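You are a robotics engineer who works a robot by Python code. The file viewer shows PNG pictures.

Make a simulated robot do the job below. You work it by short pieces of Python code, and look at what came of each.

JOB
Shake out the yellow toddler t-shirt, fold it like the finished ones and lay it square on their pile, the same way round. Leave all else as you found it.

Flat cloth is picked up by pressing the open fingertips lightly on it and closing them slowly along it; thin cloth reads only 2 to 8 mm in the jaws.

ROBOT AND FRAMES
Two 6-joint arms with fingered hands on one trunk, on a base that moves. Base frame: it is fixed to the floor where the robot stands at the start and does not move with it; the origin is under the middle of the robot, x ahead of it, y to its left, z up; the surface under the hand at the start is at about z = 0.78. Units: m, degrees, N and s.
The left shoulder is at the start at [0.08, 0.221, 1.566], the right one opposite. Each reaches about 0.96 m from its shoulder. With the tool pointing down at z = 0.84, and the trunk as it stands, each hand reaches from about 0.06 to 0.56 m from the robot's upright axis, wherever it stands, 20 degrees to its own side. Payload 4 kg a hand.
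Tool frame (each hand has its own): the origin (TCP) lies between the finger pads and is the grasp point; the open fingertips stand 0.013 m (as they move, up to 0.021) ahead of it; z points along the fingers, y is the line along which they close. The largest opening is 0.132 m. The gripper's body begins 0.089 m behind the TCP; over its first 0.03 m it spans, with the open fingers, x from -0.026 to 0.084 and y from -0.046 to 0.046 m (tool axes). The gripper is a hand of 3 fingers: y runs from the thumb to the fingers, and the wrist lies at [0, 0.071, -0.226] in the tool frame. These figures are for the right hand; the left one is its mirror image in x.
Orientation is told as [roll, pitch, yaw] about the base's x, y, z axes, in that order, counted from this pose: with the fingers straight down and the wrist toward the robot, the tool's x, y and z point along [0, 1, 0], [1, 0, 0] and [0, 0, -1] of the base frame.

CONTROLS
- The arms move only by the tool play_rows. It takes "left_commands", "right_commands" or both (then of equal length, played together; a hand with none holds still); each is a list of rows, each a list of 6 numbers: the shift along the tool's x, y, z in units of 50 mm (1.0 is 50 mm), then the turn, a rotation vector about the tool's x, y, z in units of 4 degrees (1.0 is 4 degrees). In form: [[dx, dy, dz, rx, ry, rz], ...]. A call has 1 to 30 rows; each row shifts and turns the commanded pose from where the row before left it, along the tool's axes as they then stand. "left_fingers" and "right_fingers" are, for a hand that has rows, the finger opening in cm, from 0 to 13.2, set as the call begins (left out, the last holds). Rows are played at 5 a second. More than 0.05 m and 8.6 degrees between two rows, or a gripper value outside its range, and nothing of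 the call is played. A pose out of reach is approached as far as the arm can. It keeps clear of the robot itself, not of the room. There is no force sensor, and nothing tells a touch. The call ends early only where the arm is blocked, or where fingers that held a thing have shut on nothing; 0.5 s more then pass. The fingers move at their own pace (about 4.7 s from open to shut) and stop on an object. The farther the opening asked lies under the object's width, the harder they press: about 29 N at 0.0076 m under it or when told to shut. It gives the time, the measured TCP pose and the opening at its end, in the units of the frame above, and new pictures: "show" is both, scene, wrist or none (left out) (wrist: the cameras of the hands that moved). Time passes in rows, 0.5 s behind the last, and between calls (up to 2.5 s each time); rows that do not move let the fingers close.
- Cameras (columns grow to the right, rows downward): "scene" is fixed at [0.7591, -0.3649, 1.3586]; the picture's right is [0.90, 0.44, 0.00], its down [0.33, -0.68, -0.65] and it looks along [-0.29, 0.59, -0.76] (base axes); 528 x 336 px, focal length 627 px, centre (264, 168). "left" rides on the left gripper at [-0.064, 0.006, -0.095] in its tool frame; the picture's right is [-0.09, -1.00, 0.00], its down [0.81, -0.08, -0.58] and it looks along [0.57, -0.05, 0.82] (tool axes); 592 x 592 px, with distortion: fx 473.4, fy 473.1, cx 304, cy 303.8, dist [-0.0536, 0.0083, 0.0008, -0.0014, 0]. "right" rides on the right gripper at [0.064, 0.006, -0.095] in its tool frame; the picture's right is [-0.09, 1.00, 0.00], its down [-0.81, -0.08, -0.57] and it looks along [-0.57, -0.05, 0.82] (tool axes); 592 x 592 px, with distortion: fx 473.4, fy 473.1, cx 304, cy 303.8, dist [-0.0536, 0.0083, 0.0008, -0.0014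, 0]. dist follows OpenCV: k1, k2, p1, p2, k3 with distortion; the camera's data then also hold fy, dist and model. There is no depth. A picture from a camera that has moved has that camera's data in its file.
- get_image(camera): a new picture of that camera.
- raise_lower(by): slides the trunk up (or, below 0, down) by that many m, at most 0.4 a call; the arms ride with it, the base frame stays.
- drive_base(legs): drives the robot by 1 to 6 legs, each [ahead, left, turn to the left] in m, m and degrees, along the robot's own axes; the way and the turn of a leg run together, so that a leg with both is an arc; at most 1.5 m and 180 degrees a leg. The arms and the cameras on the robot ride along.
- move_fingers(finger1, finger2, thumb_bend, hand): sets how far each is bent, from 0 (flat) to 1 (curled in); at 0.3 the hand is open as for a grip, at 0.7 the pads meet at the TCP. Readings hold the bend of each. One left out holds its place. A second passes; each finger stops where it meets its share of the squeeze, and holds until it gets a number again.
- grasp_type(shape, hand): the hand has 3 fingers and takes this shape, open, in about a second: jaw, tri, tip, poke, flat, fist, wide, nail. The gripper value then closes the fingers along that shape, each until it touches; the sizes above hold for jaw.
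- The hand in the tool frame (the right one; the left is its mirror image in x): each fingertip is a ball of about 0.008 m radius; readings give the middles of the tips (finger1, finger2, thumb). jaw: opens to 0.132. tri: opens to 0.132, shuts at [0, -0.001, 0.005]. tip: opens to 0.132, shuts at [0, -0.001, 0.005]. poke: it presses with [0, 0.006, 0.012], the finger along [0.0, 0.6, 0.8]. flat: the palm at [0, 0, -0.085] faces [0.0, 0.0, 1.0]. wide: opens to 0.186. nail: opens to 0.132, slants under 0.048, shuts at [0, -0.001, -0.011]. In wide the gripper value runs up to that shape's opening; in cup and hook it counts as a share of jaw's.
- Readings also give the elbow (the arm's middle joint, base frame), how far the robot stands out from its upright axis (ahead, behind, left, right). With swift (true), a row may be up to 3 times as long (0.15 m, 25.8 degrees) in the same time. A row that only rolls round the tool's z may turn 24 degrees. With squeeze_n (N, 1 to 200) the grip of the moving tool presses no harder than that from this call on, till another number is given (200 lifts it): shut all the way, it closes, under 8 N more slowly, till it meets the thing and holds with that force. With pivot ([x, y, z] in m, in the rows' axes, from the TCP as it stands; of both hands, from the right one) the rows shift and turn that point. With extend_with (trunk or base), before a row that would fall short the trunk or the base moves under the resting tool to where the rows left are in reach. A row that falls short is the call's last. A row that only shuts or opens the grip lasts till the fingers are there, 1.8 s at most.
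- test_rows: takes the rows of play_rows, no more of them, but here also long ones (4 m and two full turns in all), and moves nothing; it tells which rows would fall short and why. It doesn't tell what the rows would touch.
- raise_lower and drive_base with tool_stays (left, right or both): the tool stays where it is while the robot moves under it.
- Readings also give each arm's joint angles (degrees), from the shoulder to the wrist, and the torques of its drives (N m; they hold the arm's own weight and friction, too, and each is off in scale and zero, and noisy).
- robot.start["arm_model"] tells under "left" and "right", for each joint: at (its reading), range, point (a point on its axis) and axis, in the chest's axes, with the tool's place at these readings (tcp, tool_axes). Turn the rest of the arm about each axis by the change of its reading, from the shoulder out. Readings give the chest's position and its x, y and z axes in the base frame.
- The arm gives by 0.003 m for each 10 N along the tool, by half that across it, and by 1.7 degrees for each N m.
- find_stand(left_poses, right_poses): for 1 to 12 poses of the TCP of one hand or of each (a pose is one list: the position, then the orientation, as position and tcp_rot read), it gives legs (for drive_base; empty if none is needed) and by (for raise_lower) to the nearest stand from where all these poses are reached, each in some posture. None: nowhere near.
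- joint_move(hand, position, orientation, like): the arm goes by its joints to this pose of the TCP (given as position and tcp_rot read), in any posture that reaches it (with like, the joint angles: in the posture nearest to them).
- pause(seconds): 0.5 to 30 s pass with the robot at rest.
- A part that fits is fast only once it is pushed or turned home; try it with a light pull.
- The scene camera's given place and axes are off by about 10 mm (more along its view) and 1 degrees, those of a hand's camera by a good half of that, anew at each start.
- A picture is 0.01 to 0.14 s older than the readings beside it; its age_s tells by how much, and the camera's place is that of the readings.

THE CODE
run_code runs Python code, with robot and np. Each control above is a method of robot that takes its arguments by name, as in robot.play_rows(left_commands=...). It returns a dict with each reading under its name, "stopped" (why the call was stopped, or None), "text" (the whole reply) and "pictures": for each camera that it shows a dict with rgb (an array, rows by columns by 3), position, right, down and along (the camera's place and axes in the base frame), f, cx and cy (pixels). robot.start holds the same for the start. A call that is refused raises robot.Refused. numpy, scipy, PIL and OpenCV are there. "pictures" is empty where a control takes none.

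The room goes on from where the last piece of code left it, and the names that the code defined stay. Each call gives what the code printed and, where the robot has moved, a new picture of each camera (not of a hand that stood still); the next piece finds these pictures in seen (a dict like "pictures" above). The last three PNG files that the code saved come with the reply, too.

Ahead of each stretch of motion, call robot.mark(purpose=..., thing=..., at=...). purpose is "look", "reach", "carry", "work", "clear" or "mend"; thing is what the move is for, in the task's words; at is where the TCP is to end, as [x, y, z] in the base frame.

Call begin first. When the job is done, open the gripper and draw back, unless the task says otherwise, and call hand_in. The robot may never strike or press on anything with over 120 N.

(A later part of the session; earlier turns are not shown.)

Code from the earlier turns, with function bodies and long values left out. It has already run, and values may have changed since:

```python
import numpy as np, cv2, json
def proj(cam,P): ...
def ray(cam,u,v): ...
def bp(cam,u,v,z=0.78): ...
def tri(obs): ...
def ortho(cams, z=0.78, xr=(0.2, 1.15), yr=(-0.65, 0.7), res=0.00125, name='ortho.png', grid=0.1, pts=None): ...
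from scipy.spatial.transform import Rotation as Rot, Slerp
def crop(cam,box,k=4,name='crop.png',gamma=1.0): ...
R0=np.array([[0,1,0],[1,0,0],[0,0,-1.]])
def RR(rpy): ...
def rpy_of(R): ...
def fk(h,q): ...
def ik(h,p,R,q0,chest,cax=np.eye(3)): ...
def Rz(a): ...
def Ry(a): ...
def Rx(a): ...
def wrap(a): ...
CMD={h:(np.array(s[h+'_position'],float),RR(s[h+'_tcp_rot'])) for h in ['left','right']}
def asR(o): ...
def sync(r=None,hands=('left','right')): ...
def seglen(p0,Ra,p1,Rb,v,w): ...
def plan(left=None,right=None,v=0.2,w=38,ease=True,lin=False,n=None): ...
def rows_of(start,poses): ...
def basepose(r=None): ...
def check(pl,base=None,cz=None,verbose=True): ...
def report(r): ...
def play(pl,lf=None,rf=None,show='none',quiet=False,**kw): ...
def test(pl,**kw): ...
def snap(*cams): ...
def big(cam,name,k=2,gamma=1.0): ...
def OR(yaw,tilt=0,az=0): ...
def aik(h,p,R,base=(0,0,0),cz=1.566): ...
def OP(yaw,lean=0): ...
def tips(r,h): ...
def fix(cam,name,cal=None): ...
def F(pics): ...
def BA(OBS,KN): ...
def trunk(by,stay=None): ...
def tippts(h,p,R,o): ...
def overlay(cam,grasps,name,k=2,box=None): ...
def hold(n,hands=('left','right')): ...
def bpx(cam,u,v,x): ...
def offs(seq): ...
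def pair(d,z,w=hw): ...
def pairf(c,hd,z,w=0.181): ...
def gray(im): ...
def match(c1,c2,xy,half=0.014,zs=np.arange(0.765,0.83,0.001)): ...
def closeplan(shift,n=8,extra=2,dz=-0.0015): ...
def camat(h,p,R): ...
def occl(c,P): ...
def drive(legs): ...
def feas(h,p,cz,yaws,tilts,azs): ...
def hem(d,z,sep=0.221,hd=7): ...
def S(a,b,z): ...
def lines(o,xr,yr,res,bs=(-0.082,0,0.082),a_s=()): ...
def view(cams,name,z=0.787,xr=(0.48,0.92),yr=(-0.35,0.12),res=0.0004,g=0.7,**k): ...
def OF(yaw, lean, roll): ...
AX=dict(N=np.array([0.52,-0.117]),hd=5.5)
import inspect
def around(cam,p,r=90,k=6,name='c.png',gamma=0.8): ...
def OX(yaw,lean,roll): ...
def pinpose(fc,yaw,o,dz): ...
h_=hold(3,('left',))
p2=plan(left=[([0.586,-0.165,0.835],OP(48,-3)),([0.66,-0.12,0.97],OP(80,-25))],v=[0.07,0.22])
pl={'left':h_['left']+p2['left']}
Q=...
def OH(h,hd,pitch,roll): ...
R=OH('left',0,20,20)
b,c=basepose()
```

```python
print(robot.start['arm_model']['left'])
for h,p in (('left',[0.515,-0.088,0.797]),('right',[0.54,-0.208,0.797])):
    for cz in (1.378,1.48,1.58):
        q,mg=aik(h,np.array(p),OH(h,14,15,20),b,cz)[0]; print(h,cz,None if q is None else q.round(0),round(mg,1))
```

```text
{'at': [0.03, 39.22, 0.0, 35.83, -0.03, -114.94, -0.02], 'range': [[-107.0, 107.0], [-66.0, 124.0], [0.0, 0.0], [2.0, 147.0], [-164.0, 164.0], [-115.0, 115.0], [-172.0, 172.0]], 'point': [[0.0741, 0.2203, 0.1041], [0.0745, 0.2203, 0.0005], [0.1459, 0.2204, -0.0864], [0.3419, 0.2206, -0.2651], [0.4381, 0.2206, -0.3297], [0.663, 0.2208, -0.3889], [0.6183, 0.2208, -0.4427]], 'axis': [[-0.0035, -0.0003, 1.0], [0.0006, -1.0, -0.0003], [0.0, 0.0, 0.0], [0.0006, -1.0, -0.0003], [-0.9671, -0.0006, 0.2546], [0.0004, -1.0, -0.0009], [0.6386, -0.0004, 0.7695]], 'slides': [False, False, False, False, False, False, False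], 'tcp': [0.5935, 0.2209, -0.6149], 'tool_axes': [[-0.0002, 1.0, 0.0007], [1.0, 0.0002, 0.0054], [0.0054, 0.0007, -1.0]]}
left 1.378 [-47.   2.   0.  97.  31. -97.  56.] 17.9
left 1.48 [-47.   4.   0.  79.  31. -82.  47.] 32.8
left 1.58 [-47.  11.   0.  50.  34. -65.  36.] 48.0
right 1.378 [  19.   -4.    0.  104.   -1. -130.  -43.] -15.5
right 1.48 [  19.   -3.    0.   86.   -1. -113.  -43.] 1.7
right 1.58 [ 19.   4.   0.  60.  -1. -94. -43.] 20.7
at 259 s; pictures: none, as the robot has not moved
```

```python
def mg(h,p,R,base,cz): return float(aik(h,np.array(p,float),R,base,cz)[0][1])
PL={'left':[[0.515,-0.088,0.797],[0.58,-0.072,0.925],[0.67,-0.05,0.96],[0.77,-0.028,0.92],[0.825,-0.014,0.808]],
    'right':[[0.54,-0.208,0.797],[0.605,-0.192,0.925],[0.695,-0.17,0.96],[0.795,-0.146,0.92],[0.852,-0.132,0.808]]}
for base in [b,(0.20,0.058,0),(0.16,0.058,-12),(0.20,0.058,-10)]:
  for cz in (1.378,1.42,1.46,1.50):
    out=[]
    for h in PL:
        s=1 if h=='left' else -1
        o=[]
        for i,p in enumerate(PL[h]):
            rel=[0,5,10,12,15][i]
            best=None
            for pt in range(0,61,5):
                if mg(h,p,OH(h,14+s*rel,pt,18),base,cz)>4: best=pt;break
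            o.append(best)
        out.append(o)
    print(base,cz,'least pitch L',out[0],'R',out[1])
```

```text
(0.1586, 0.0584, -0.2) 1.378 least pitch L [0, 30, 40, 15, 5] R [40, 55, 60, 50, 15]
(0.1586, 0.0584, -0.2) 1.42 least pitch L [0, 15, 25, 0, 15] R [30, 50, 50, 40, 20]
(0.1586, 0.0584, -0.2) 1.46 least pitch L [0, 0, 10, 0, 25] R [25, 45, 45, 35, 30]
(0.1586, 0.0584, -0.2) 1.5 least pitch L [0, 0, 0, 0, None] R [15, 40, 40, 25, 40]
(0.2, 0.058, 0) 1.378 least pitch L [0, 30, 40, 25, 0] R [40, 55, 60, 50, 25]
(0.2, 0.058, 0) 1.42 least pitch L [0, 15, 25, 5, 5] R [30, 50, 55, 45, 10]
(0.2, 0.058, 0) 1.46 least pitch L [0, 0, 10, 0, 10] R [25, 45, 45, 35, 20]
(0.2, 0.058, 0) 1.5 least pitch L [0, 0, 0, 0, 25] R [15, 40, 40, 30, 25]
(0.16, 0.058, -12) 1.378 least pitch L [0, 35, 45, 30, 0] R [40, 55, 55, 45, 25]
(0.16, 0.058, -12) 1.42 least pitch L [0, 15, 30, 15, 0] R [30, 50, 50, 35, 35]
(0.16, 0.058, -12) 1.46 least pitch L [0, 5, 15, 0, 10] R [25, 45, 45, 25, 45]
(0.16, 0.058, -12) 1.5 least pitch L [0, 0, 5, 0, 20] R [15, 35, 40, 15, None]
(0.2, 0.058, -10) 1.378 least pitch L [0, 30, 45, 30, 0] R [40, 55, 55, 50, 15]
(0.2, 0.058, -10) 1.42 least pitch L [0, 15, 30, 15, 0] R [30, 50, 50, 40, 20]
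(0.2, 0.058, -10) 1.46 least pitch L [0, 0, 15, 0, 0] R [25, 45, 45, 35, 30]
(0.2, 0.058, -10) 1.5 least pitch L [0, 0, 0, 0, 10] R [15, 40, 40, 25, 40]
at 259 s; pictures: none, as the robot has not moved
```

```python
g=np.array([0.655,-0.1245,0.7992])
overlay(Q['left'],[('left',g,OP(105,0),0.072)],'ov.png',2)
pl=plan(left=[(g+[0,0,0.045],OP(103,-4)),(g,OP(105,0))],v=[0.2,0.08])
if check(pl)>2:
    robot.mark(purpose='mend',thing='yellow t-shirt, spread the waist flat',at=list(g))
    r=play(pl,lf=7.2)
    r=play(closeplan({'left':0.006},n=2,extra=1,dz=0),lf=9.6)
    P=snap('scene','left'); Q=F(P)
```

```text
left 8 rows; min margin 31.5 at 4 [-41.  21.   0.  79.  22. -66. 140.] end [-40.  22.   0.  72.  25. -61. 139.]
t 261.5 stopped None base [0.1586, 0.0584, -0.2] cz 1.3779
  left [0.6556, -0.1254, 0.8] [0.1, -0.1, 105.4] open 0.0713 err mm [ 0.6 -0.9  0.8] q [-40.2, 21.9, 0.0, 71.5, 24.5, -61.0, 139.9]
  right [0.7056, -0.3395, 0.9655] [34.9, 0.2, -102.6] open 0.1015 err mm [0.6 0.5 0.5] q [33.8, 5.9, 0.0, 115.0, 50.4, -99.8, 74.6]
t 262.5 stopped None base [0.1586, 0.0584, -0.2] cz 1.3779
  left [0.6534, -0.1191, 0.7995] [0.1, 0.0, 105.4] open 0.0974 err mm [-0.  -0.4  0.3] q [-39.8, 20.9, 0.0, 73.0, 24.6, -61.6, 139.7]
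  right [0.7058, -0.3396, 0.9654] [34.9, 0.2, -102.6] open 0.1015 err mm [0.8 0.4 0.4] q [33.8, 5.9, 0.0, 114.9, 50.5, -99.8, 74.6]
at 263 s; pictures: scene, left, ov.png
```

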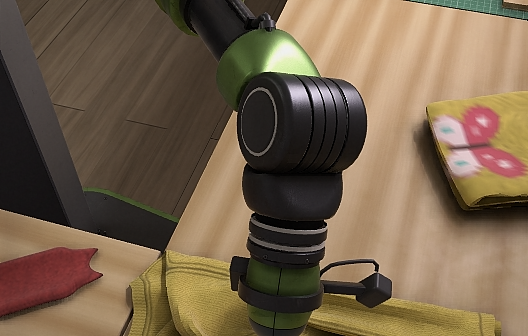

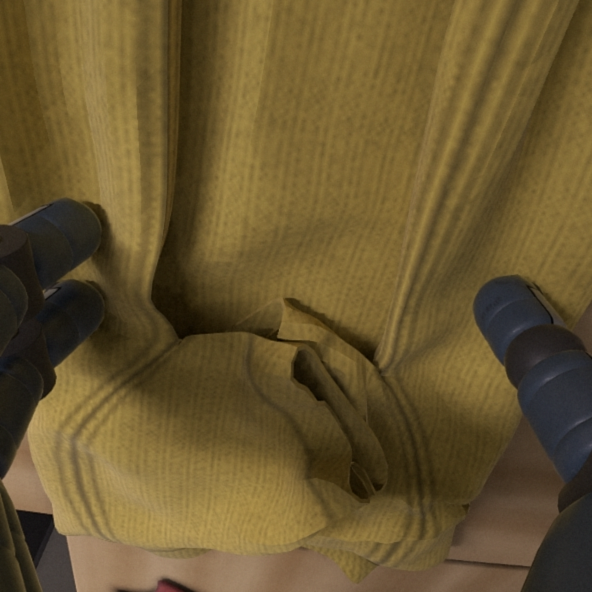

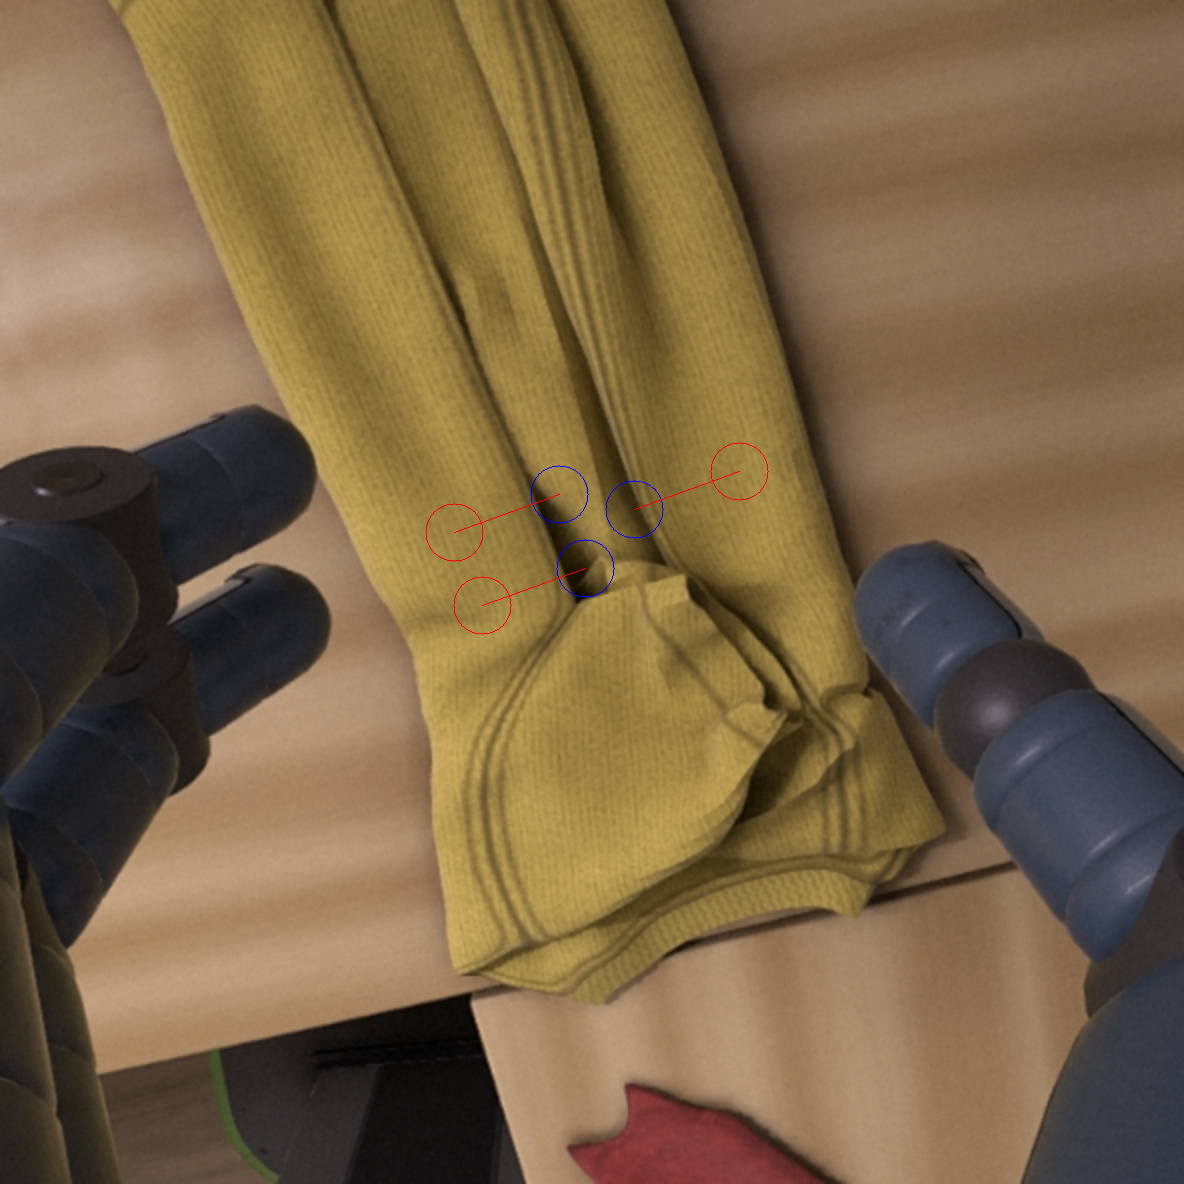

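```python
robot.mark(purpose='reach',thing='yellow t-shirt, both shoulders',at=[0.515,-0.088,0.80])
r=trunk(0.065)
print(CMD['left'][0],CMD['right'][0],basepose())
pl=plan(left=[([0.66,-0.085,1.0],OP(100,-38))],right=[([0.64,-0.35,0.99],Rot.from_matrix(OH('right',-45,35,10)).as_matrix())],v=0.2)
print(CMD['right'][1][:,2].round(2),pl['right'][-1][1][:,2].round(2))
m=check(pl)
if m>2:
    r=play(pl,lf=9.0,rf=3.2)
    P=snap('scene','left','right'); Q=F(P)
    AX.update(N=[0.50,-0.152],hd=13.5)
    view([Q['left']],'vl.png',0.79,(0.45,0.92),(-0.28,0.06),0.00035)
```

```text
t 263.9 stopped None base [0.1586, 0.0584, -0.2] cz 1.4432
  left [0.6537, -0.1193, 0.8631] [0.1, -0.1, 105.4] open 0.0957 err mm [ 0.3 -0.6 -1.4] q [-39.8, 21.0, 0.0, 72.5, 24.7, -61.3, 139.5]
  right [0.7059, -0.3393, 1.0296] [34.9, 0.2, -102.6] open 0.1015 err mm [ 0.9  0.7 -0.7] q [33.7, 5.8, 0.0, 114.8, 50.4, -99.6, 74.4]
[ 0.65344709 -0.11870445  0.8645    ] [ 0.705  -0.34    1.0303] ((0.1586, 0.0584, -0.2), 1.4432)
[ 0.56 -0.13 -0.82] [ 0.52 -0.28 -0.81]
left 10 rows; min margin 32.0 at 2 [-42.  17.   0.  85.  16. -63. 140.] end [-49.   8.   0. 106.  -5. -61. 135.]
right 10 rows; min margin -8.7 at 9 [  27.    2.    0.  119.   11. -124.   18.] end [  27.    2.    0.  119.   11. -124.   18.]
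at 264 s; pictures: scene, right, left
```

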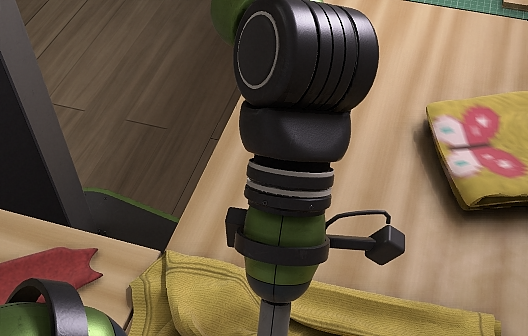

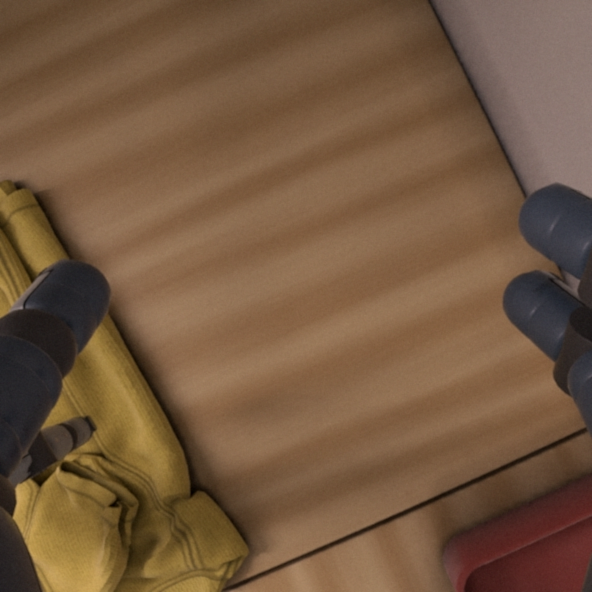

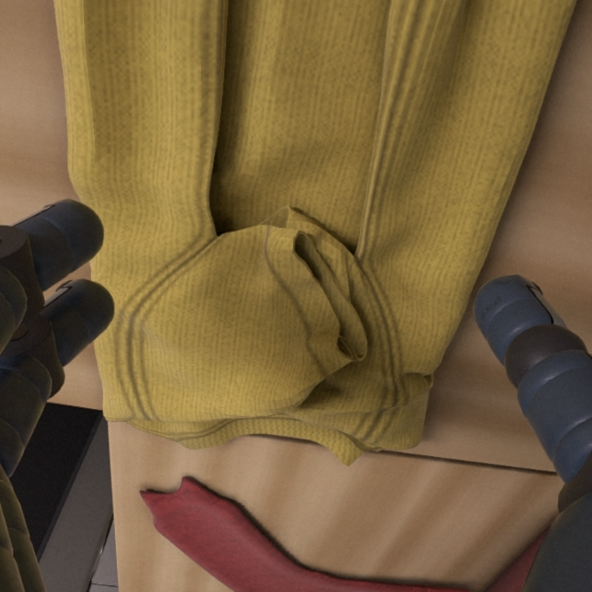

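```python
P=snap('scene','left','right'); Q=F(P)
AX.update(N=[0.50,-0.152],hd=13.5)
view([Q['left']],'vl.png',0.79,(0.42,0.76),(-0.29,0.02),0.0003)
view([Q['right']],'vr.png',0.79,(0.45,0.92),(-0.36,0.0),0.0004)
view([Q['scene']],'vs.png',0.79,(0.42,0.9),(-0.25,0.1),0.0004)
```

```text
at 264 s; pictures: vl.png, vr.png, vs.png
```

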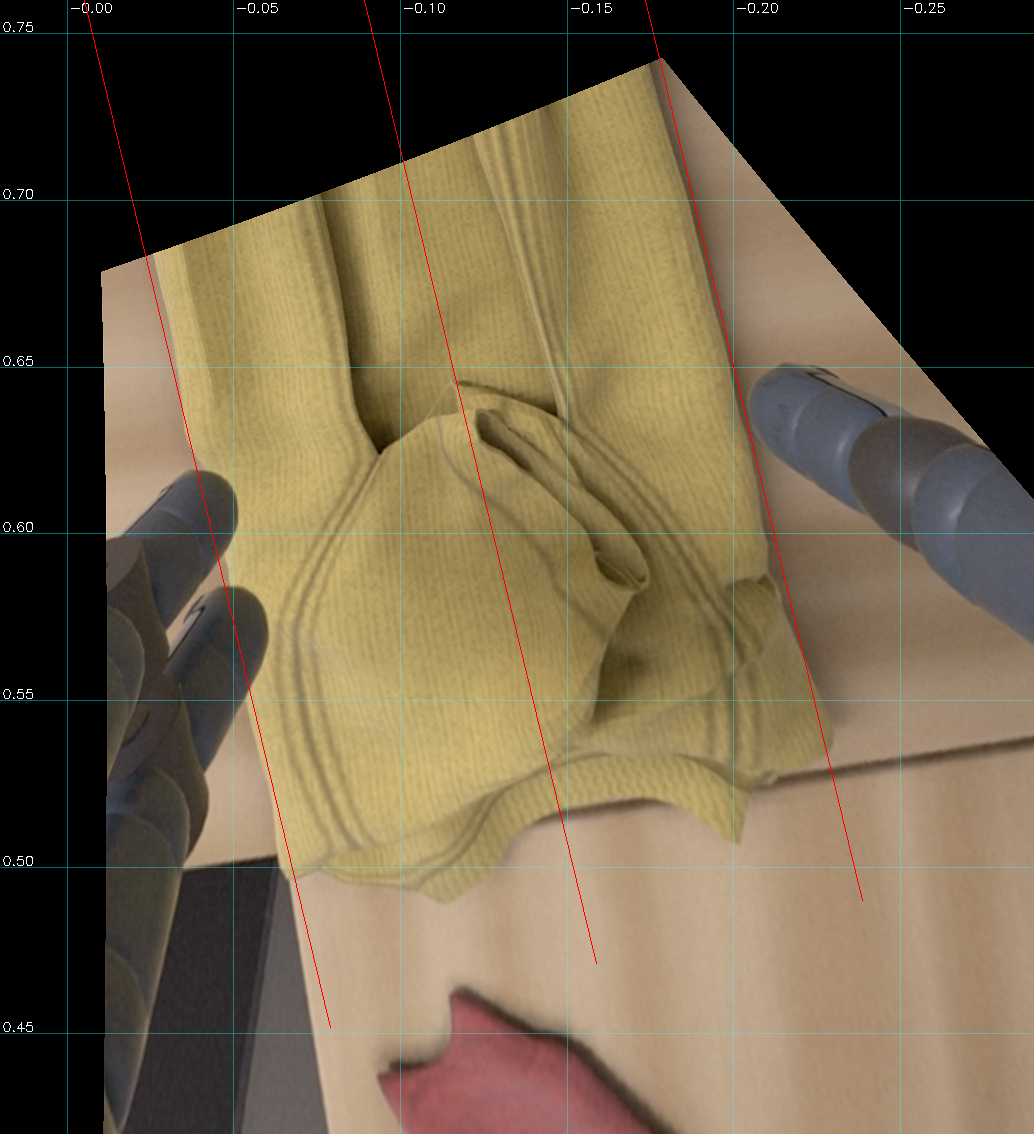

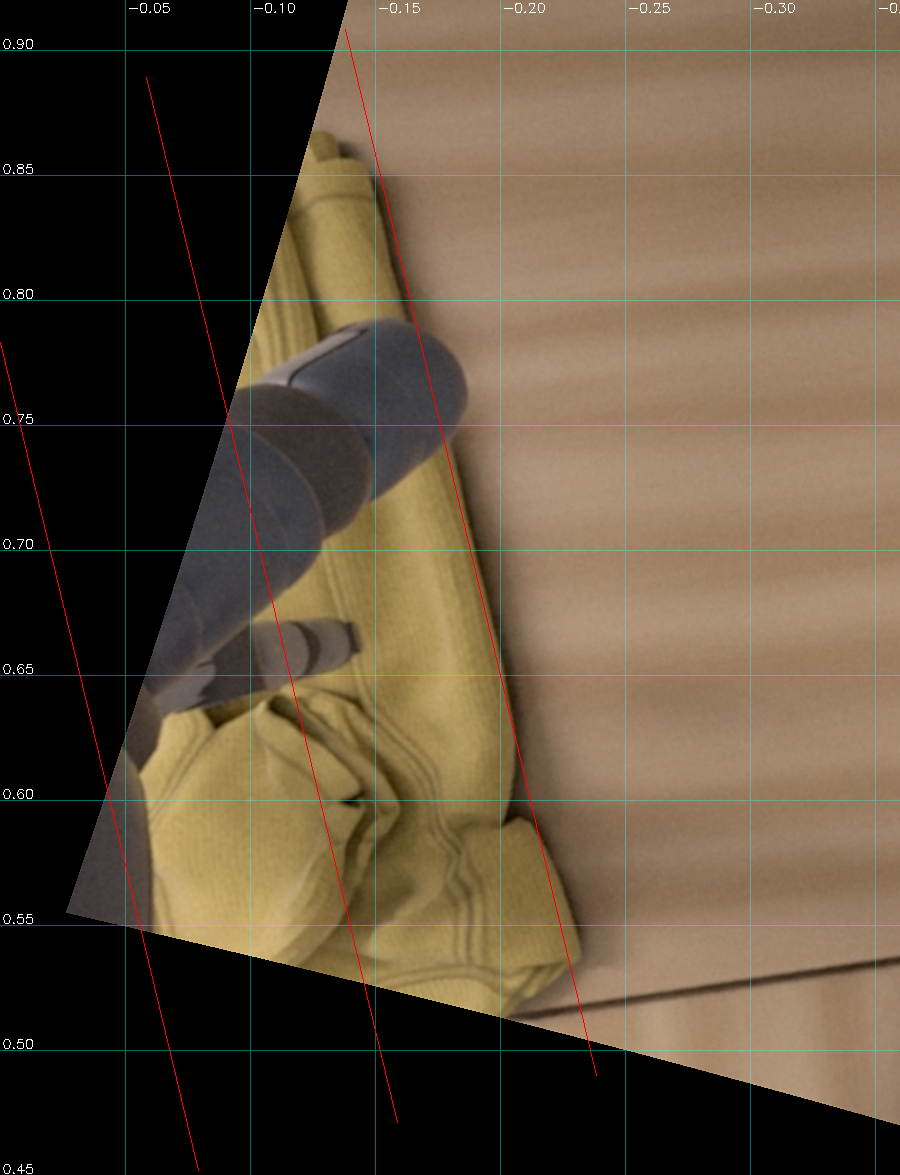

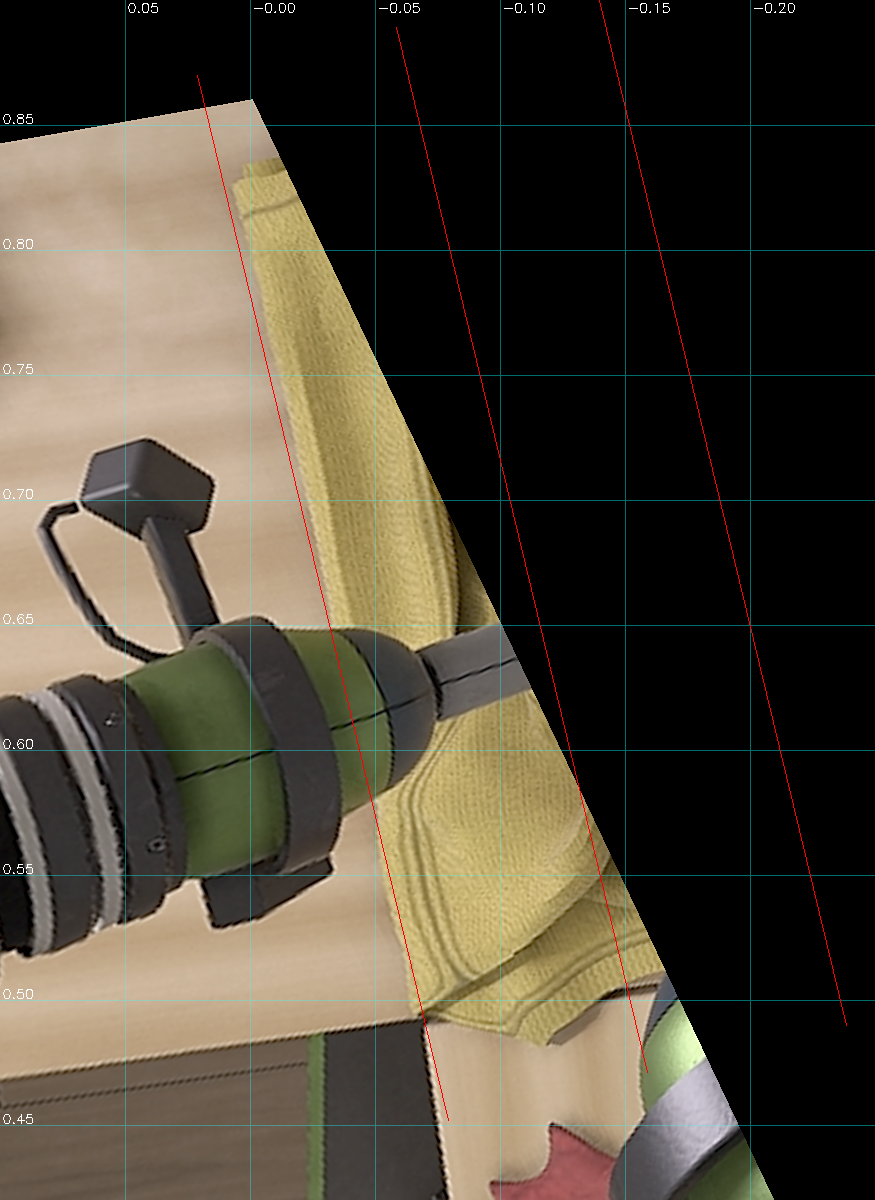

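```python
b,c=basepose()
print(S(0,0.062,0.8),S(0.33,0.062,0.8))
pts={'start':(0.018,0.797),'rise':(0.07,0.90),'top':(0.175,0.945),'desc':(0.28,0.895),'end':(0.335,0.812),'iron':(0.375,0.812)}
for cz in (1.443,1.40,1.50):
  print('cz',cz)
  for h,s in (('right',-1),('left',1)):
    for roll in ((8,12,18) if h=='right' else (22,28)):
      for rel in (0,15,30):
        o=[]
        for k,(a,z) in pts.items():
            ok=[pt for pt in range(0,61,2) if mg(h,S(a,s*0.062,z),OH(h,13.5+s*rel,pt,roll),b,cz)>3]
            o.append(ok[0] if ok else None)
        print('  ',h,'roll',roll,'rel',rel,o)
```

```text
[ 0.48552639 -0.09171306  0.8       ] [ 0.80640846 -0.01467609  0.8       ]
cz 1.443
   right roll 8 rel 0 [20, 38, 44, 30, 20, 30]
   right roll 8 rel 15 [20, 36, 42, 30, 18, 28]
   right roll 8 rel 30 [20, 34, 40, 28, 16, 26]
   right roll 12 rel 0 [22, 40, 44, 32, 22, 32]
   right roll 12 rel 15 [22, 36, 42, 30, 18, 28]
   right roll 12 rel 30 [20, 34, 40, 26, 16, 26]
   right roll 18 rel 0 [24, 42, 46, 32, 26, 38]
   right roll 18 rel 15 [22, 38, 44, 30, 20, 30]
   right roll 18 rel 30 [20, 34, 40, 26, 16, 26]
   left roll 22 rel 0 [0, 0, 18, 0, 18, 30]
   left roll 22 rel 15 [0, 0, 0, 0, 12, 24]
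   left roll 22 rel 30 [0, 0, 0, 0, 4, 20]
   left roll 28 rel 0 [0, 0, 12, 0, 18, 28]
   left roll 28 rel 15 [0, 0, 0, 0, 10, 22]
   left roll 28 rel 30 [0, 0, 0, 0, 0, 14]
cz 1.4
   right roll 8 rel 0 [28, 44, 50, 38, 14, 24]
   right roll 8 rel 15 [26, 42, 48, 38, 12, 22]
   right roll 8 rel 30 [26, 40, 46, 36, 10, 20]
   right roll 12 rel 0 [28, 46, 52, 40, 14, 24]
   right roll 12 rel 15 [28, 42, 48, 38, 12, 22]
   right roll 12 rel 30 [26, 40, 46, 34, 10, 18]
   right roll 18 rel 0 [32, 48, 54, 40, 18, 28]
   right roll 18 rel 15 [30, 44, 50, 38, 14, 24]
   right roll 18 rel 30 [26, 40, 46, 34, 8, 18]
   left roll 22 rel 0 [0, 10, 28, 10, 10, 20]
   left roll 22 rel 15 [0, 0, 8, 0, 2, 14]
   left roll 22 rel 30 [0, 0, 0, 0, 0, 6]
   left roll 28 rel 0 [0, 2, 24, 6, 10, 20]
   left roll 28 rel 15 [0, 0, 0, 0, 0, 12]
   left roll 28 rel 30 [0, 0, 0, 0, 0, 2]
cz 1.5
   right roll 8 rel 0 [10, 28, 36, 4, 32, 48]
   right roll 8 rel 15 [10, 28, 34, 2, 28, 42]
   right roll 8 rel 30 [10, 26, 32, 0, 26, 40]
   right roll 12 rel 0 [10, 30, 36, 4, 34, 54]
   right roll 12 rel 15 [12, 28, 34, 2, 30, 44]
   right roll 12 rel 30 [10, 26, 32, 0, 26, 40]
   right roll 18 rel 0 [12, 32, 38, 8, 40, None]
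   right roll 18 rel 15 [12, 30, 36, 4, 32, 48]
   right roll 18 rel 30 [10, 26, 32, 0, 26, 40]
   left roll 22 rel 0 [0, 0, 0, 0, 34, None]
   left roll 22 rel 15 [0, 0, 0, 0, 30, None]
   left roll 22 rel 30 [0, 0, 0, 0, 30, None]
   left roll 28 rel 0 [0, 0, 0, 0, 34, None]
   left roll 28 rel 15 [0, 0, 0, 0, 26, None]
   left roll 28 rel 30 [0, 0, 0, 0, 20, None]
at 264 s; pictures: none, as the robot has not moved
```

```python
def balls(h,p,R,o=0.03):
    sx=1 if h=='right' else -1
    B=[((0.064*sx,0.006,-0.105),0.026),((0.04*sx,0.0,-0.125),0.02),((0,0,-0.12),0.046),((0,0.0,-0.17),0.045),((0,0.0,-0.226),0.055),((0,0.071,-0.226),0.06),((0.012,0.045+o/4,-0.03),0.014),((-0.012,0.045+o/4,-0.03),0.014),((0,-0.045-o/4,-0.03),0.014)]
    return [(np.array(p)+R@np.array(c),r_) for c,r_ in B]
def gap(pl):
    g=[]
    N=len(next(iter(pl.values())))
    for i in range(N):
        L=balls('left',*(pl['left'][i] if 'left' in pl else CMD['left'])); Rr=balls('right',*(pl['right'][i] if 'right' in pl else CMD['right']))
        g.append(min(np.linalg.norm(a-b_)-r1-r2 for a,r1 in L for b_,r2 in Rr))
    return np.round(g,3)
def thumbpose(h,tc,R,o): return np.array(tc)-R@np.array([0,-(o/2+0.009),0.004]),R
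def HL(pt,roll=22,rel=5): return OH('left',AX['hd']+rel,pt,roll)
def HR(pt,roll=14,rel=5): return OH('right',AX['hd']-rel,pt,roll)
gL=thumbpose('left',S(-0.006,0.062,0.789),HL(18),0.027); gR=thumbpose('right',S(-0.005,-0.063,0.789),HR(25),0.027)
print(gL[0],gR[0])
up=np.array([0,0,0.04])
pl=plan(left=[([0.60,-0.075,0.885],OH('left',65,14,12)),(gL[0]+up,HL(20))],
        right=[([0.62,-0.31,0.93],OH('right',-45,38,-12)),(gR[0]+up,HR(33))],v=0.18)
check(pl); print(gap(pl))
t=robot.test_rows(left_commands=rows_of(CMD['left'],pl['left']),right_commands=rows_of(CMD['right'],pl['right']))
print(t['text'])
print([round(min(c[2]-r_ for c,r_ in balls('right',*x)),3) for x in pl['right']])
```

```text
[ 0.49842283 -0.08526646  0.7994801 ] [ 0.52853394 -0.21261192  0.80202646]
left 20 rows; min margin 27.5 at 15 [-48.   2.   0.  98.  25. -88.  76.] end [-51.  -3.   0.  98.  26. -87.  59.]
right 20 rows; min margin -2.7 at 8 [  12.   -0.    0.  113.   -1. -118.   43.] end [  25.  -18.    0.  113.    5. -108.  -41.]
[ 0.106  0.101  0.092  0.076  0.057  0.039  0.02   0.001 -0.016 -0.028
 -0.012  0.007  0.026  0.031  0.028  0.026  0.024  0.022  0.02   0.019]
right hand would fall short: row 7, 9 (row 7: joint 5 at its end (1 is at the shoulder); short by 0.006 m and 4.0 degrees; another posture of the arm reaches the last pose; with extend_with the robot looks for a place from which the rows are in reach)
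left fingertips at the last pose, as now bent (base frame): [[0.553, -0.082, 0.858], [0.548, -0.06, 0.85], [0.449, -0.105, 0.816]]
right fingertips at the last pose, as now bent (base frame): [[0.576, -0.192, 0.871], [0.583, -0.215, 0.866], [0.482, -0.219, 0.806]]
[np.float64(1.031), np.float64(1.017), np.float64(1.001), np.float64(0.986), np.float64(0.971), np.float64(0.957), np.float64(0.943), np.float64(0.93), np.float64(0.917), np.float64(0.906), np.float64(0.898), np.float64(0.889), np.float64(0.881), np.float64(0.873), np.float64(0.864), np.float64(0.855), np.float64(0.846), np.float64(0.838), np.float64(0.828), np.float64(0.824)]
at 264 s; pictures: scene
```

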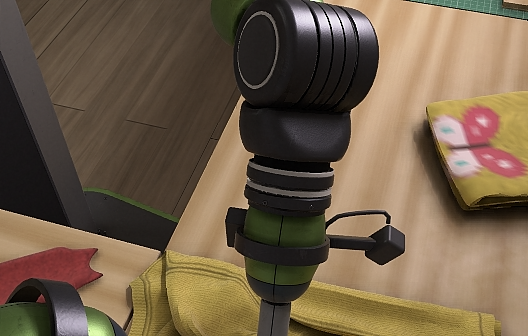

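```python
print(OR(-45,40,25)[:,2].round(2),HR(33)[:,2].round(2),HL(20)[:,2].round(2))
pl=plan(left=[([0.585,-0.07,0.885],OR(62,20,-30)),(gL[0]+up,HL(20))],
        right=[([0.62,-0.29,0.93],OR(-47,40,22)),(gR[0]+up,HR(33))],v=0.18,w=42)
m=check(pl); G=gap(pl); print(G)
t=robot.test_rows(left_commands=rows_of(CMD['left'],pl['left']),right_commands=rows_of(CMD['right'],pl['right']))
print(t['text'])
if m>2 and G.min()>0.012 and 'fall short' not in t['text']:
    r=play(pl,lf=2.7,rf=2.7)
    P=snap('scene','left','right'); Q=F(P)
    overlay(Q['left'],[('left',*gL,0.027)],'ovl.png',2)
    overlay(Q['right'],[('right',*gR,0.027)],'ovr.png',2)
```

```text
[ 0.58  0.27 -0.77] [ 0.49  0.32 -0.81] [ 0.42 -0.25 -0.87]
left 15 rows; min margin 18.9 at 9 [-39.   8.   0.  94.  34. -96.  70.] end [-51.  -3.   0.  98.  26. -87.  59.]
right 15 rows; min margin -9.4 at 9 [  35.   -1.    0.  109.   27. -124.   -9.] end [  25.  -18.    0.  113.    5. -108.  -41.]
[0.113 0.125 0.134 0.138 0.143 0.146 0.144 0.144 0.13  0.115 0.098 0.077
 0.054 0.03  0.019]
right hand would fall short: row 5, 6, 7, 8, 9, 10 (row 5: joint 5 at its end (1 is at the shoulder); short by 0.003 m and 2.0 degrees; another posture of the arm reaches the last pose; with extend_with the robot looks for a place from which the rows are in reach)
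left fingertips at the last pose, as now bent (base frame): [[0.553, -0.082, 0.858], [0.548, -0.06, 0.85], [0.449, -0.104, 0.816]]
right fingertips at the last pose, as now bent (base frame): [[0.577, -0.192, 0.871], [0.583, -0.215, 0.866], [0.482, -0.219, 0.806]]
at 264 s; pictures: scene
```

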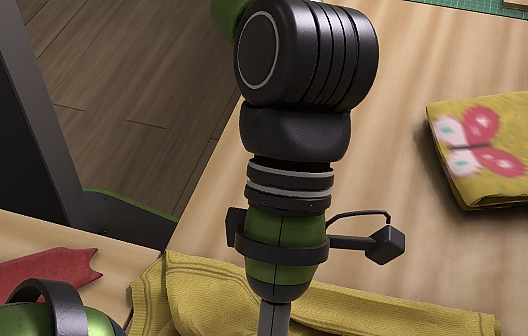

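```python
best=None
for z in (0.88,0.90):
  for tilt in (42,48):
    for az in (10,20):
      pl=plan(left=[([0.585,-0.07,0.885],OR(62,20,-30)),(gL[0]+up,HL(20))],
        right=[([0.61,-0.275,z],OR(-50,tilt,az)),(gR[0]+up,HR(33))],v=0.18,w=42)
      m=check(pl,verbose=False); G=gap(pl)
      low=min(min(c[2]-r_ for c,r_ in balls('right',*x)) for x in pl['right'])
      print(z,tilt,az,round(m,1),G.min(),round(low,3))
      if m>3 and G.min()>0.012 and (best is None): best=pl
pl=best
t=robot.test_rows(left_commands=rows_of(CMD['left'],pl['left']),right_commands=rows_of(CMD['right'],pl['right']))
print(t['text'])
if 'fall short' not in t['text']:
    r=play(pl,lf=2.7,rf=2.7)
    P=snap('scene','left','right'); Q=F(P)
    overlay(Q['left'],[('left',*gL,0.027)],'ovl.png',2)
    overlay(Q['right'],[('right',*gR,0.027)],'ovr.png',2)
```

```text
0.88 42 10 4.4 0.019 0.824
0.88 42 20 0.3 0.019 0.824
0.88 48 10 6.6 0.019 0.824
0.88 48 20 3.4 0.019 0.824
0.9 42 10 2.0 0.019 0.824
0.9 42 20 -2.6 0.019 0.824
0.9 48 10 4.7 0.019 0.824
0.9 48 20 0.8 0.019 0.824
every row is in reach
left fingertips at the last pose, as now bent (base frame): [[0.553, -0.082, 0.859], [0.548, -0.06, 0.85], [0.449, -0.105, 0.817]]
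right fingertips at the last pose, as now bent (base frame): [[0.577, -0.192, 0.871], [0.583, -0.215, 0.866], [0.482, -0.219, 0.806]]
t 267.8 stopped None base [0.1587, 0.0584, -0.2] cz 1.4432
  left [0.4982, -0.0861, 0.8399] [-21.8, -19.9, 18.5] open 0.0264 err mm [-0.2 -0.8  0.4] q [-51.6, -2.5, 0.0, 97.9, 25.9, -86.5, 59.4]
  right [0.5287, -0.2131, 0.842] [14.1, -32.8, 8.8] open 0.0264 err mm [ 0.2 -0.5 -0. ] q [25.2, -17.9, 0.0, 112.6, 4.6, -107.3, -41.7]
at 268 s; pictures: scene, right, left, ovl.png, ovr.png
```

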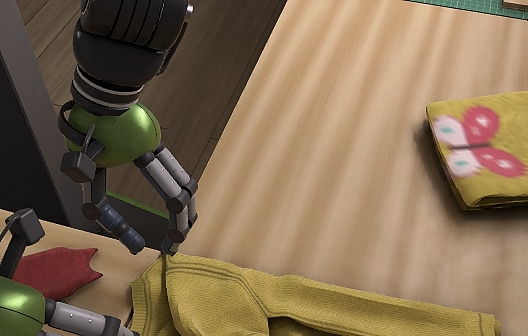

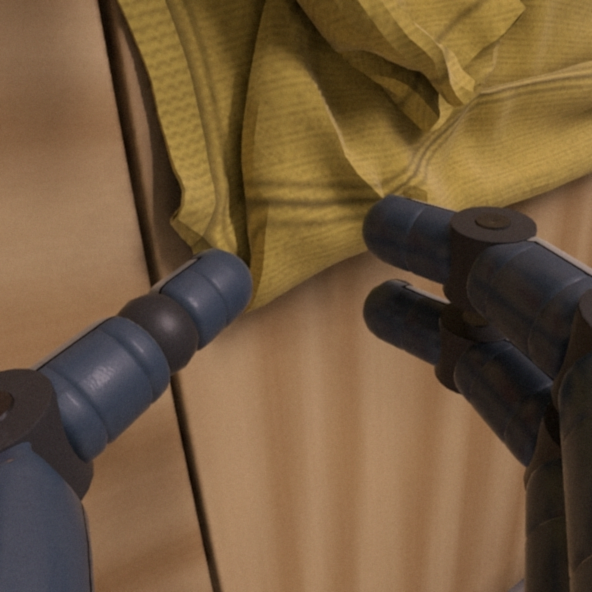

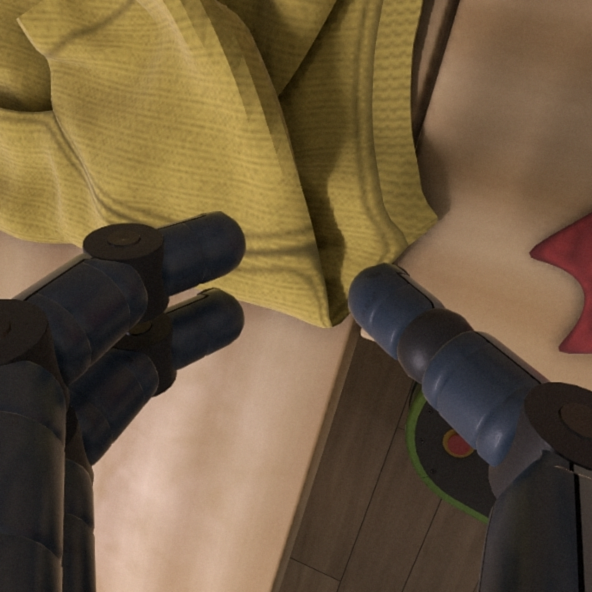

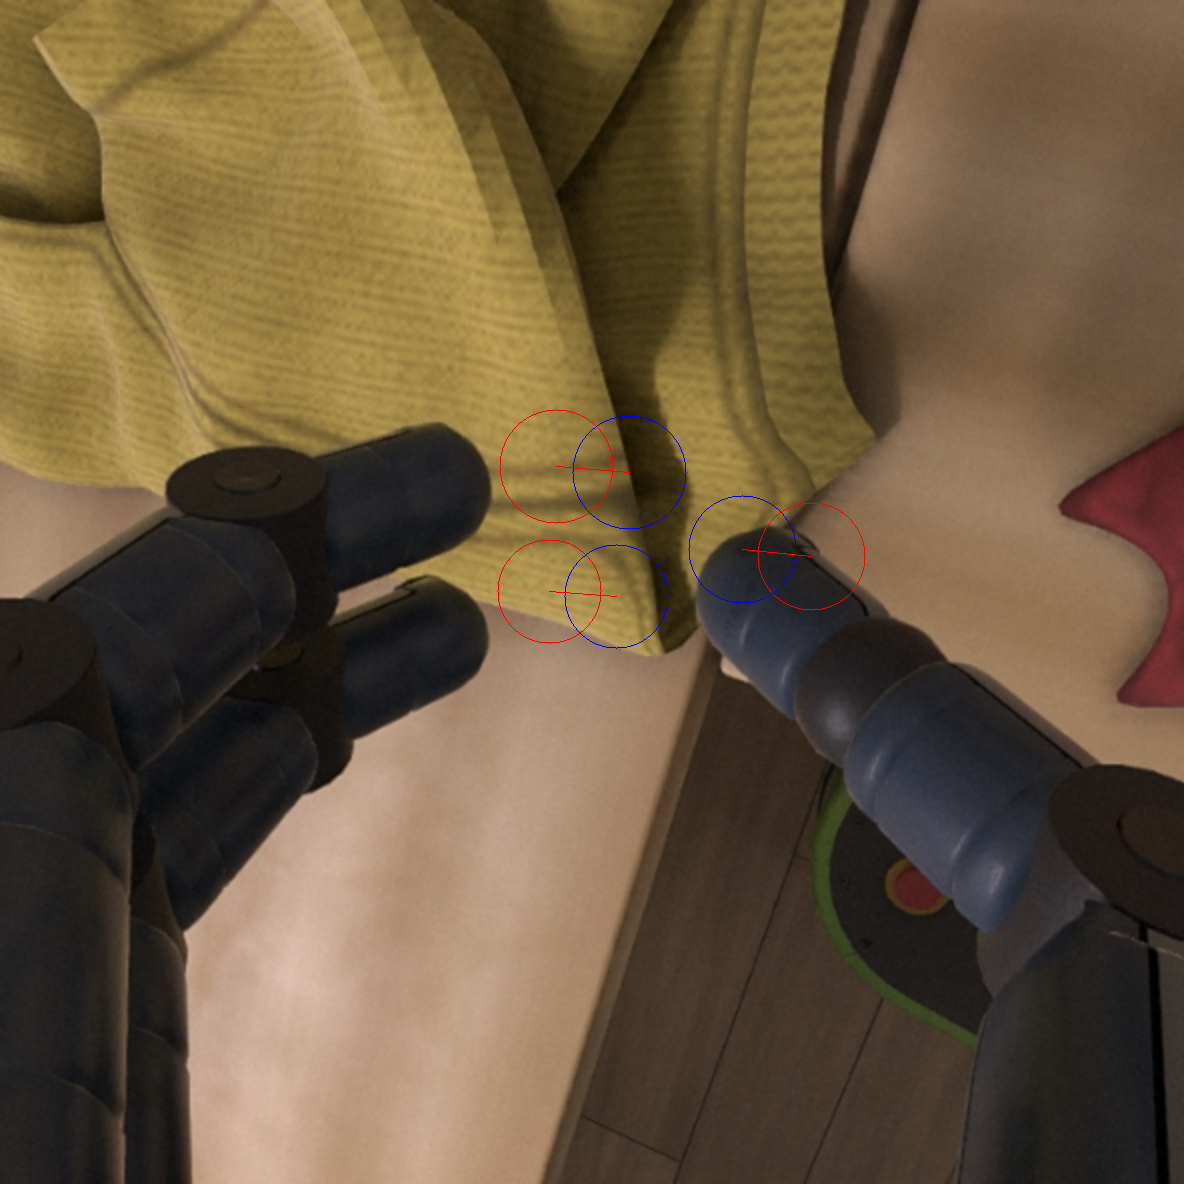

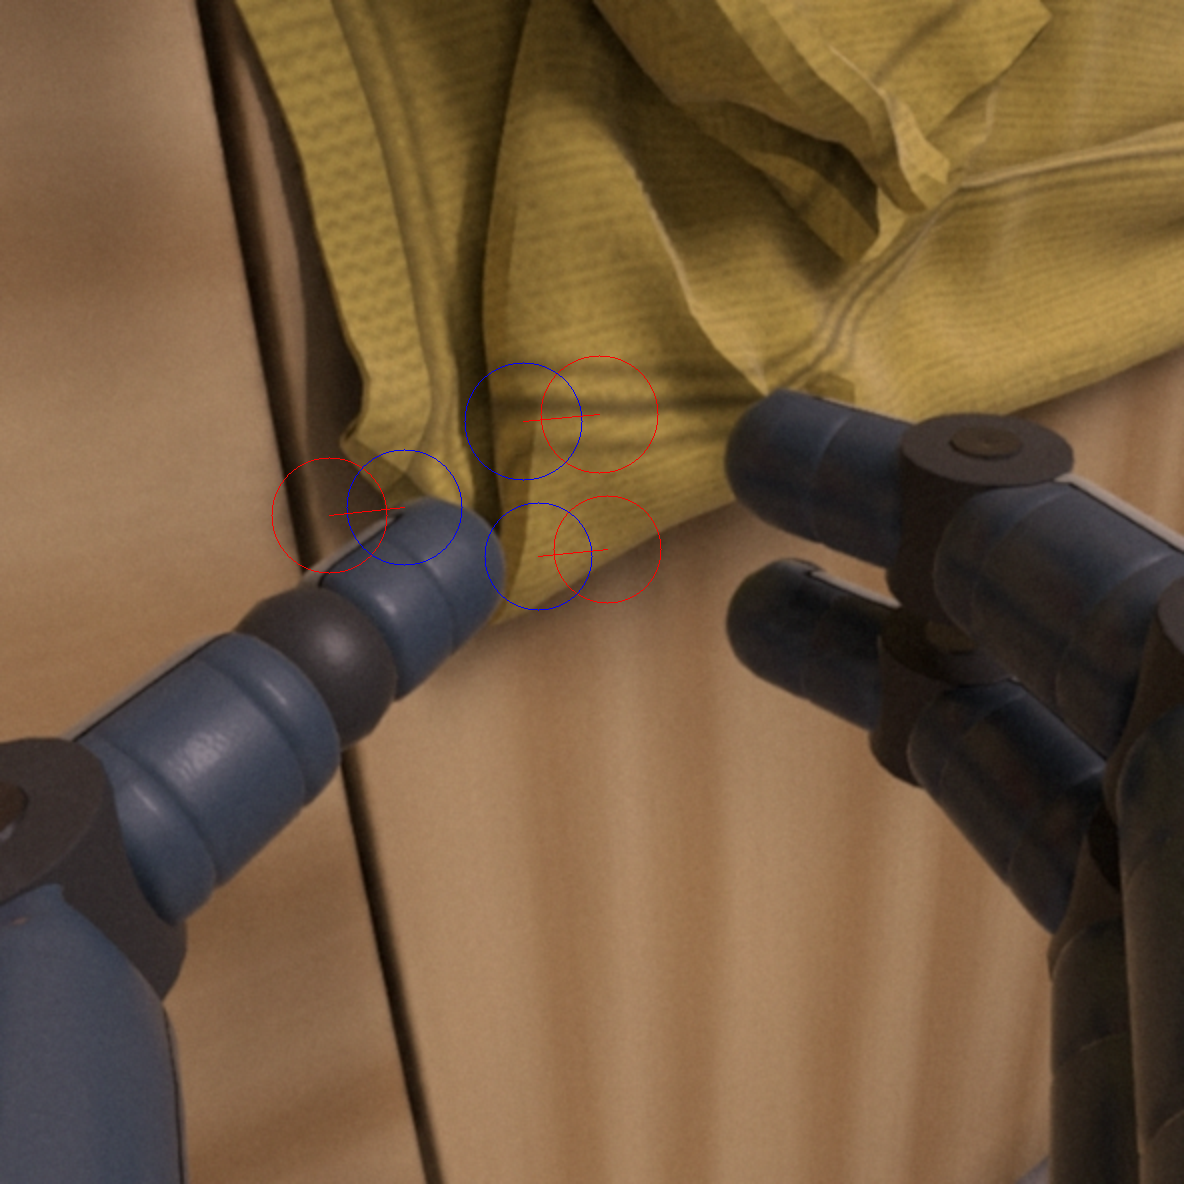

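```python
gL=thumbpose('left',S(-0.009,0.061,0.789),HL(18),0.030); gR=thumbpose('right',S(-0.005,-0.0615,0.789),HR(24),0.028)
pl=plan(left=[gL],right=[gR],v=0.08)
n=5; cl={'left':[],'right':[]}
for i in range(n+2):
    f=min(1,(i+1)/n)
    cl['left'].append(thumbpose('left',S(-0.009+0.017*f,0.061,0.789+0.0012*f),HL(18+12*f),0.030*(1-f)))
    cl['right'].append(thumbpose('right',S(-0.005+0.015*f,-0.0615,0.789+0.0005*f),HR(24+6*f),0.028*(1-f)))
print(gap(pl),gap(cl))
print([round(min(c[2]-r_ for c,r_ in balls(h,*cl[h][-1],0.0)),3) for h in cl])
for h in cl: print(h,tippts(h,*cl[h][-1],0.0).round(4))
if check(pl)>2 and check(cl)>2:
    r=play(pl,lf=3.0,rf=2.8)
    r=play(cl,lf=0,rf=0)
    P=snap('scene','left','right'); Q=F(P)
```

```text
[0.018 0.016 0.015 0.014] [0.013 0.012 0.01  0.009 0.008 0.008 0.008]
[np.float64(0.786), np.float64(0.786)]
left [[ 0.5067 -0.0751  0.794 ]
 [ 0.5095 -0.0976  0.8018]
 [ 0.4946 -0.0906  0.7903]]
right [[ 0.5359 -0.1957  0.7997]
 [ 0.5422 -0.2183  0.7946]
 [ 0.5252 -0.2092  0.7896]]
left 4 rows; min margin 29.0 at 0 [-51.  -3.   0.  97.  26. -86.  59.] end [-50.  -2.   0.  91.  28. -82.  56.]
right 4 rows; min margin 4.7 at 3 [  21.  -13.    0.  104.    1. -110.  -37.] end [  21.  -13.    0.  104.    1. -110.  -37.]
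left 7 rows; min margin 34.5 at 0 [-52.  -2.   0.  91.  26. -81.  57.] end [-57.  -4.   0.  92.  16. -75.  61.]
right 7 rows; min margin 6.1 at 0 [  21.  -14.    0.  104.    2. -109.  -37.] end [  23.  -16.    0.  105.    4. -103.  -39.]
t 269.0 stopped None base [0.1586, 0.0584, -0.2] cz 1.4434
  left [0.4966, -0.0876, 0.8021] [-22.0, -18.0, 18.6] open 0.0296 err mm [-0.5 -1.1  2.2] q [-50.7, -1.7, 0.0, 90.6, 28.2, -81.5, 56.0]
  right [0.5284, -0.2109, 0.8035] [13.8, -23.8, 8.6] open 0.0273 err mm [-0.5  0.2  1.6] q [20.8, -13.2, 0.0, 103.4, 1.0, -110.0, -36.7]
t 271.1 stopped None base [0.1586, 0.0584, -0.2] cz 1.4432
  left [0.4964, -0.0884, 0.8001] [-21.9, -30.0, 18.4] open 0.0 err mm [-2.3 -0.9  2.2] q [-57.7, -3.5, 0.0, 91.5, 15.9, -74.8, 61.1]
  right [0.5297, -0.2099, 0.7985] [13.8, -30.0, 8.7] open 0.0 err mm [-0.3 -0.3  1.1] q [23.1, -16.0, 0.0, 104.3, 3.4, -102.9, -39.5]
at 271 s; pictures: scene, right, left
```

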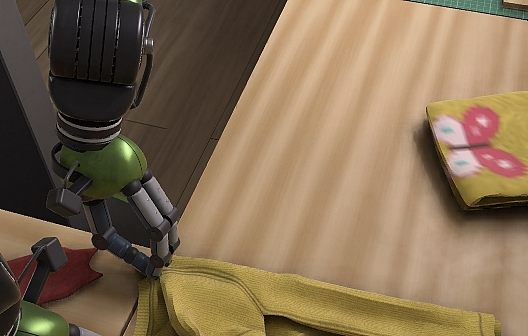

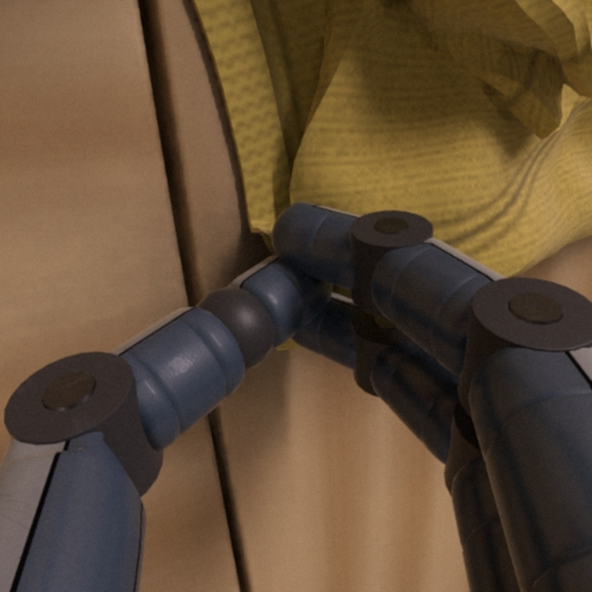

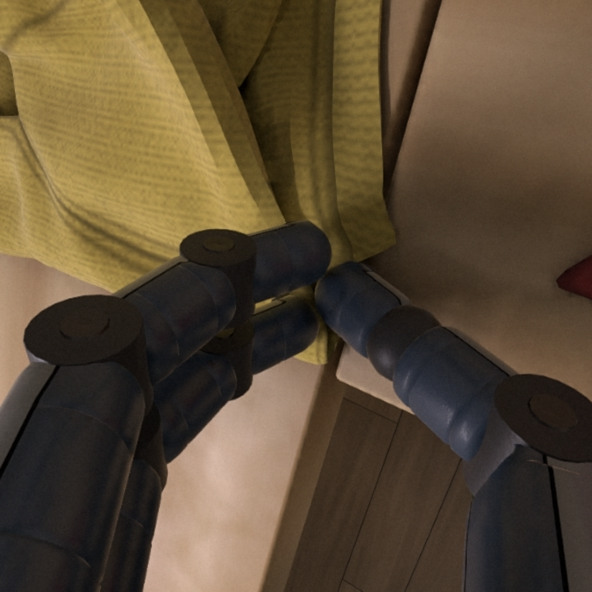

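```python
for h in ('left','right'):
    print(h,r[h+'_bend'],r[h+'_fingertips']); print(tips(r,h).round(4))
crop(Q['left'],(200,150,440,400),5,'c1.png',0.6)
crop(Q['right'],(160,140,400,390),5,'c2.png',0.6)
around(Q['scene'],[0.51,-0.11,0.80],70,8,'c3.png')
```

```text
left [0.73, 0.73, 0.66] [[-0.0117, 0.0001, 0.0041], [0.0116, 0.0014, 0.0053], [0.0, -0.0137, 0.0039]]
[[ 0.5001 -0.1002  0.8006]
 [ 0.4992 -0.0782  0.7928]
 [ 0.4873 -0.093   0.7901]]
right [0.73, 0.73, 0.7] [[0.0126, 0.0005, 0.0051], [-0.0126, 0.001, 0.0047], [0.0001, -0.0023, 0.0036]]
[[ 0.5291 -0.1964  0.7971]
 [ 0.536  -0.2202  0.7924]
 [ 0.5293 -0.209   0.7943]]
c3.png (85, 213, 225, 336)
at 271 s; pictures: c1.png, c2.png, c3.png
```

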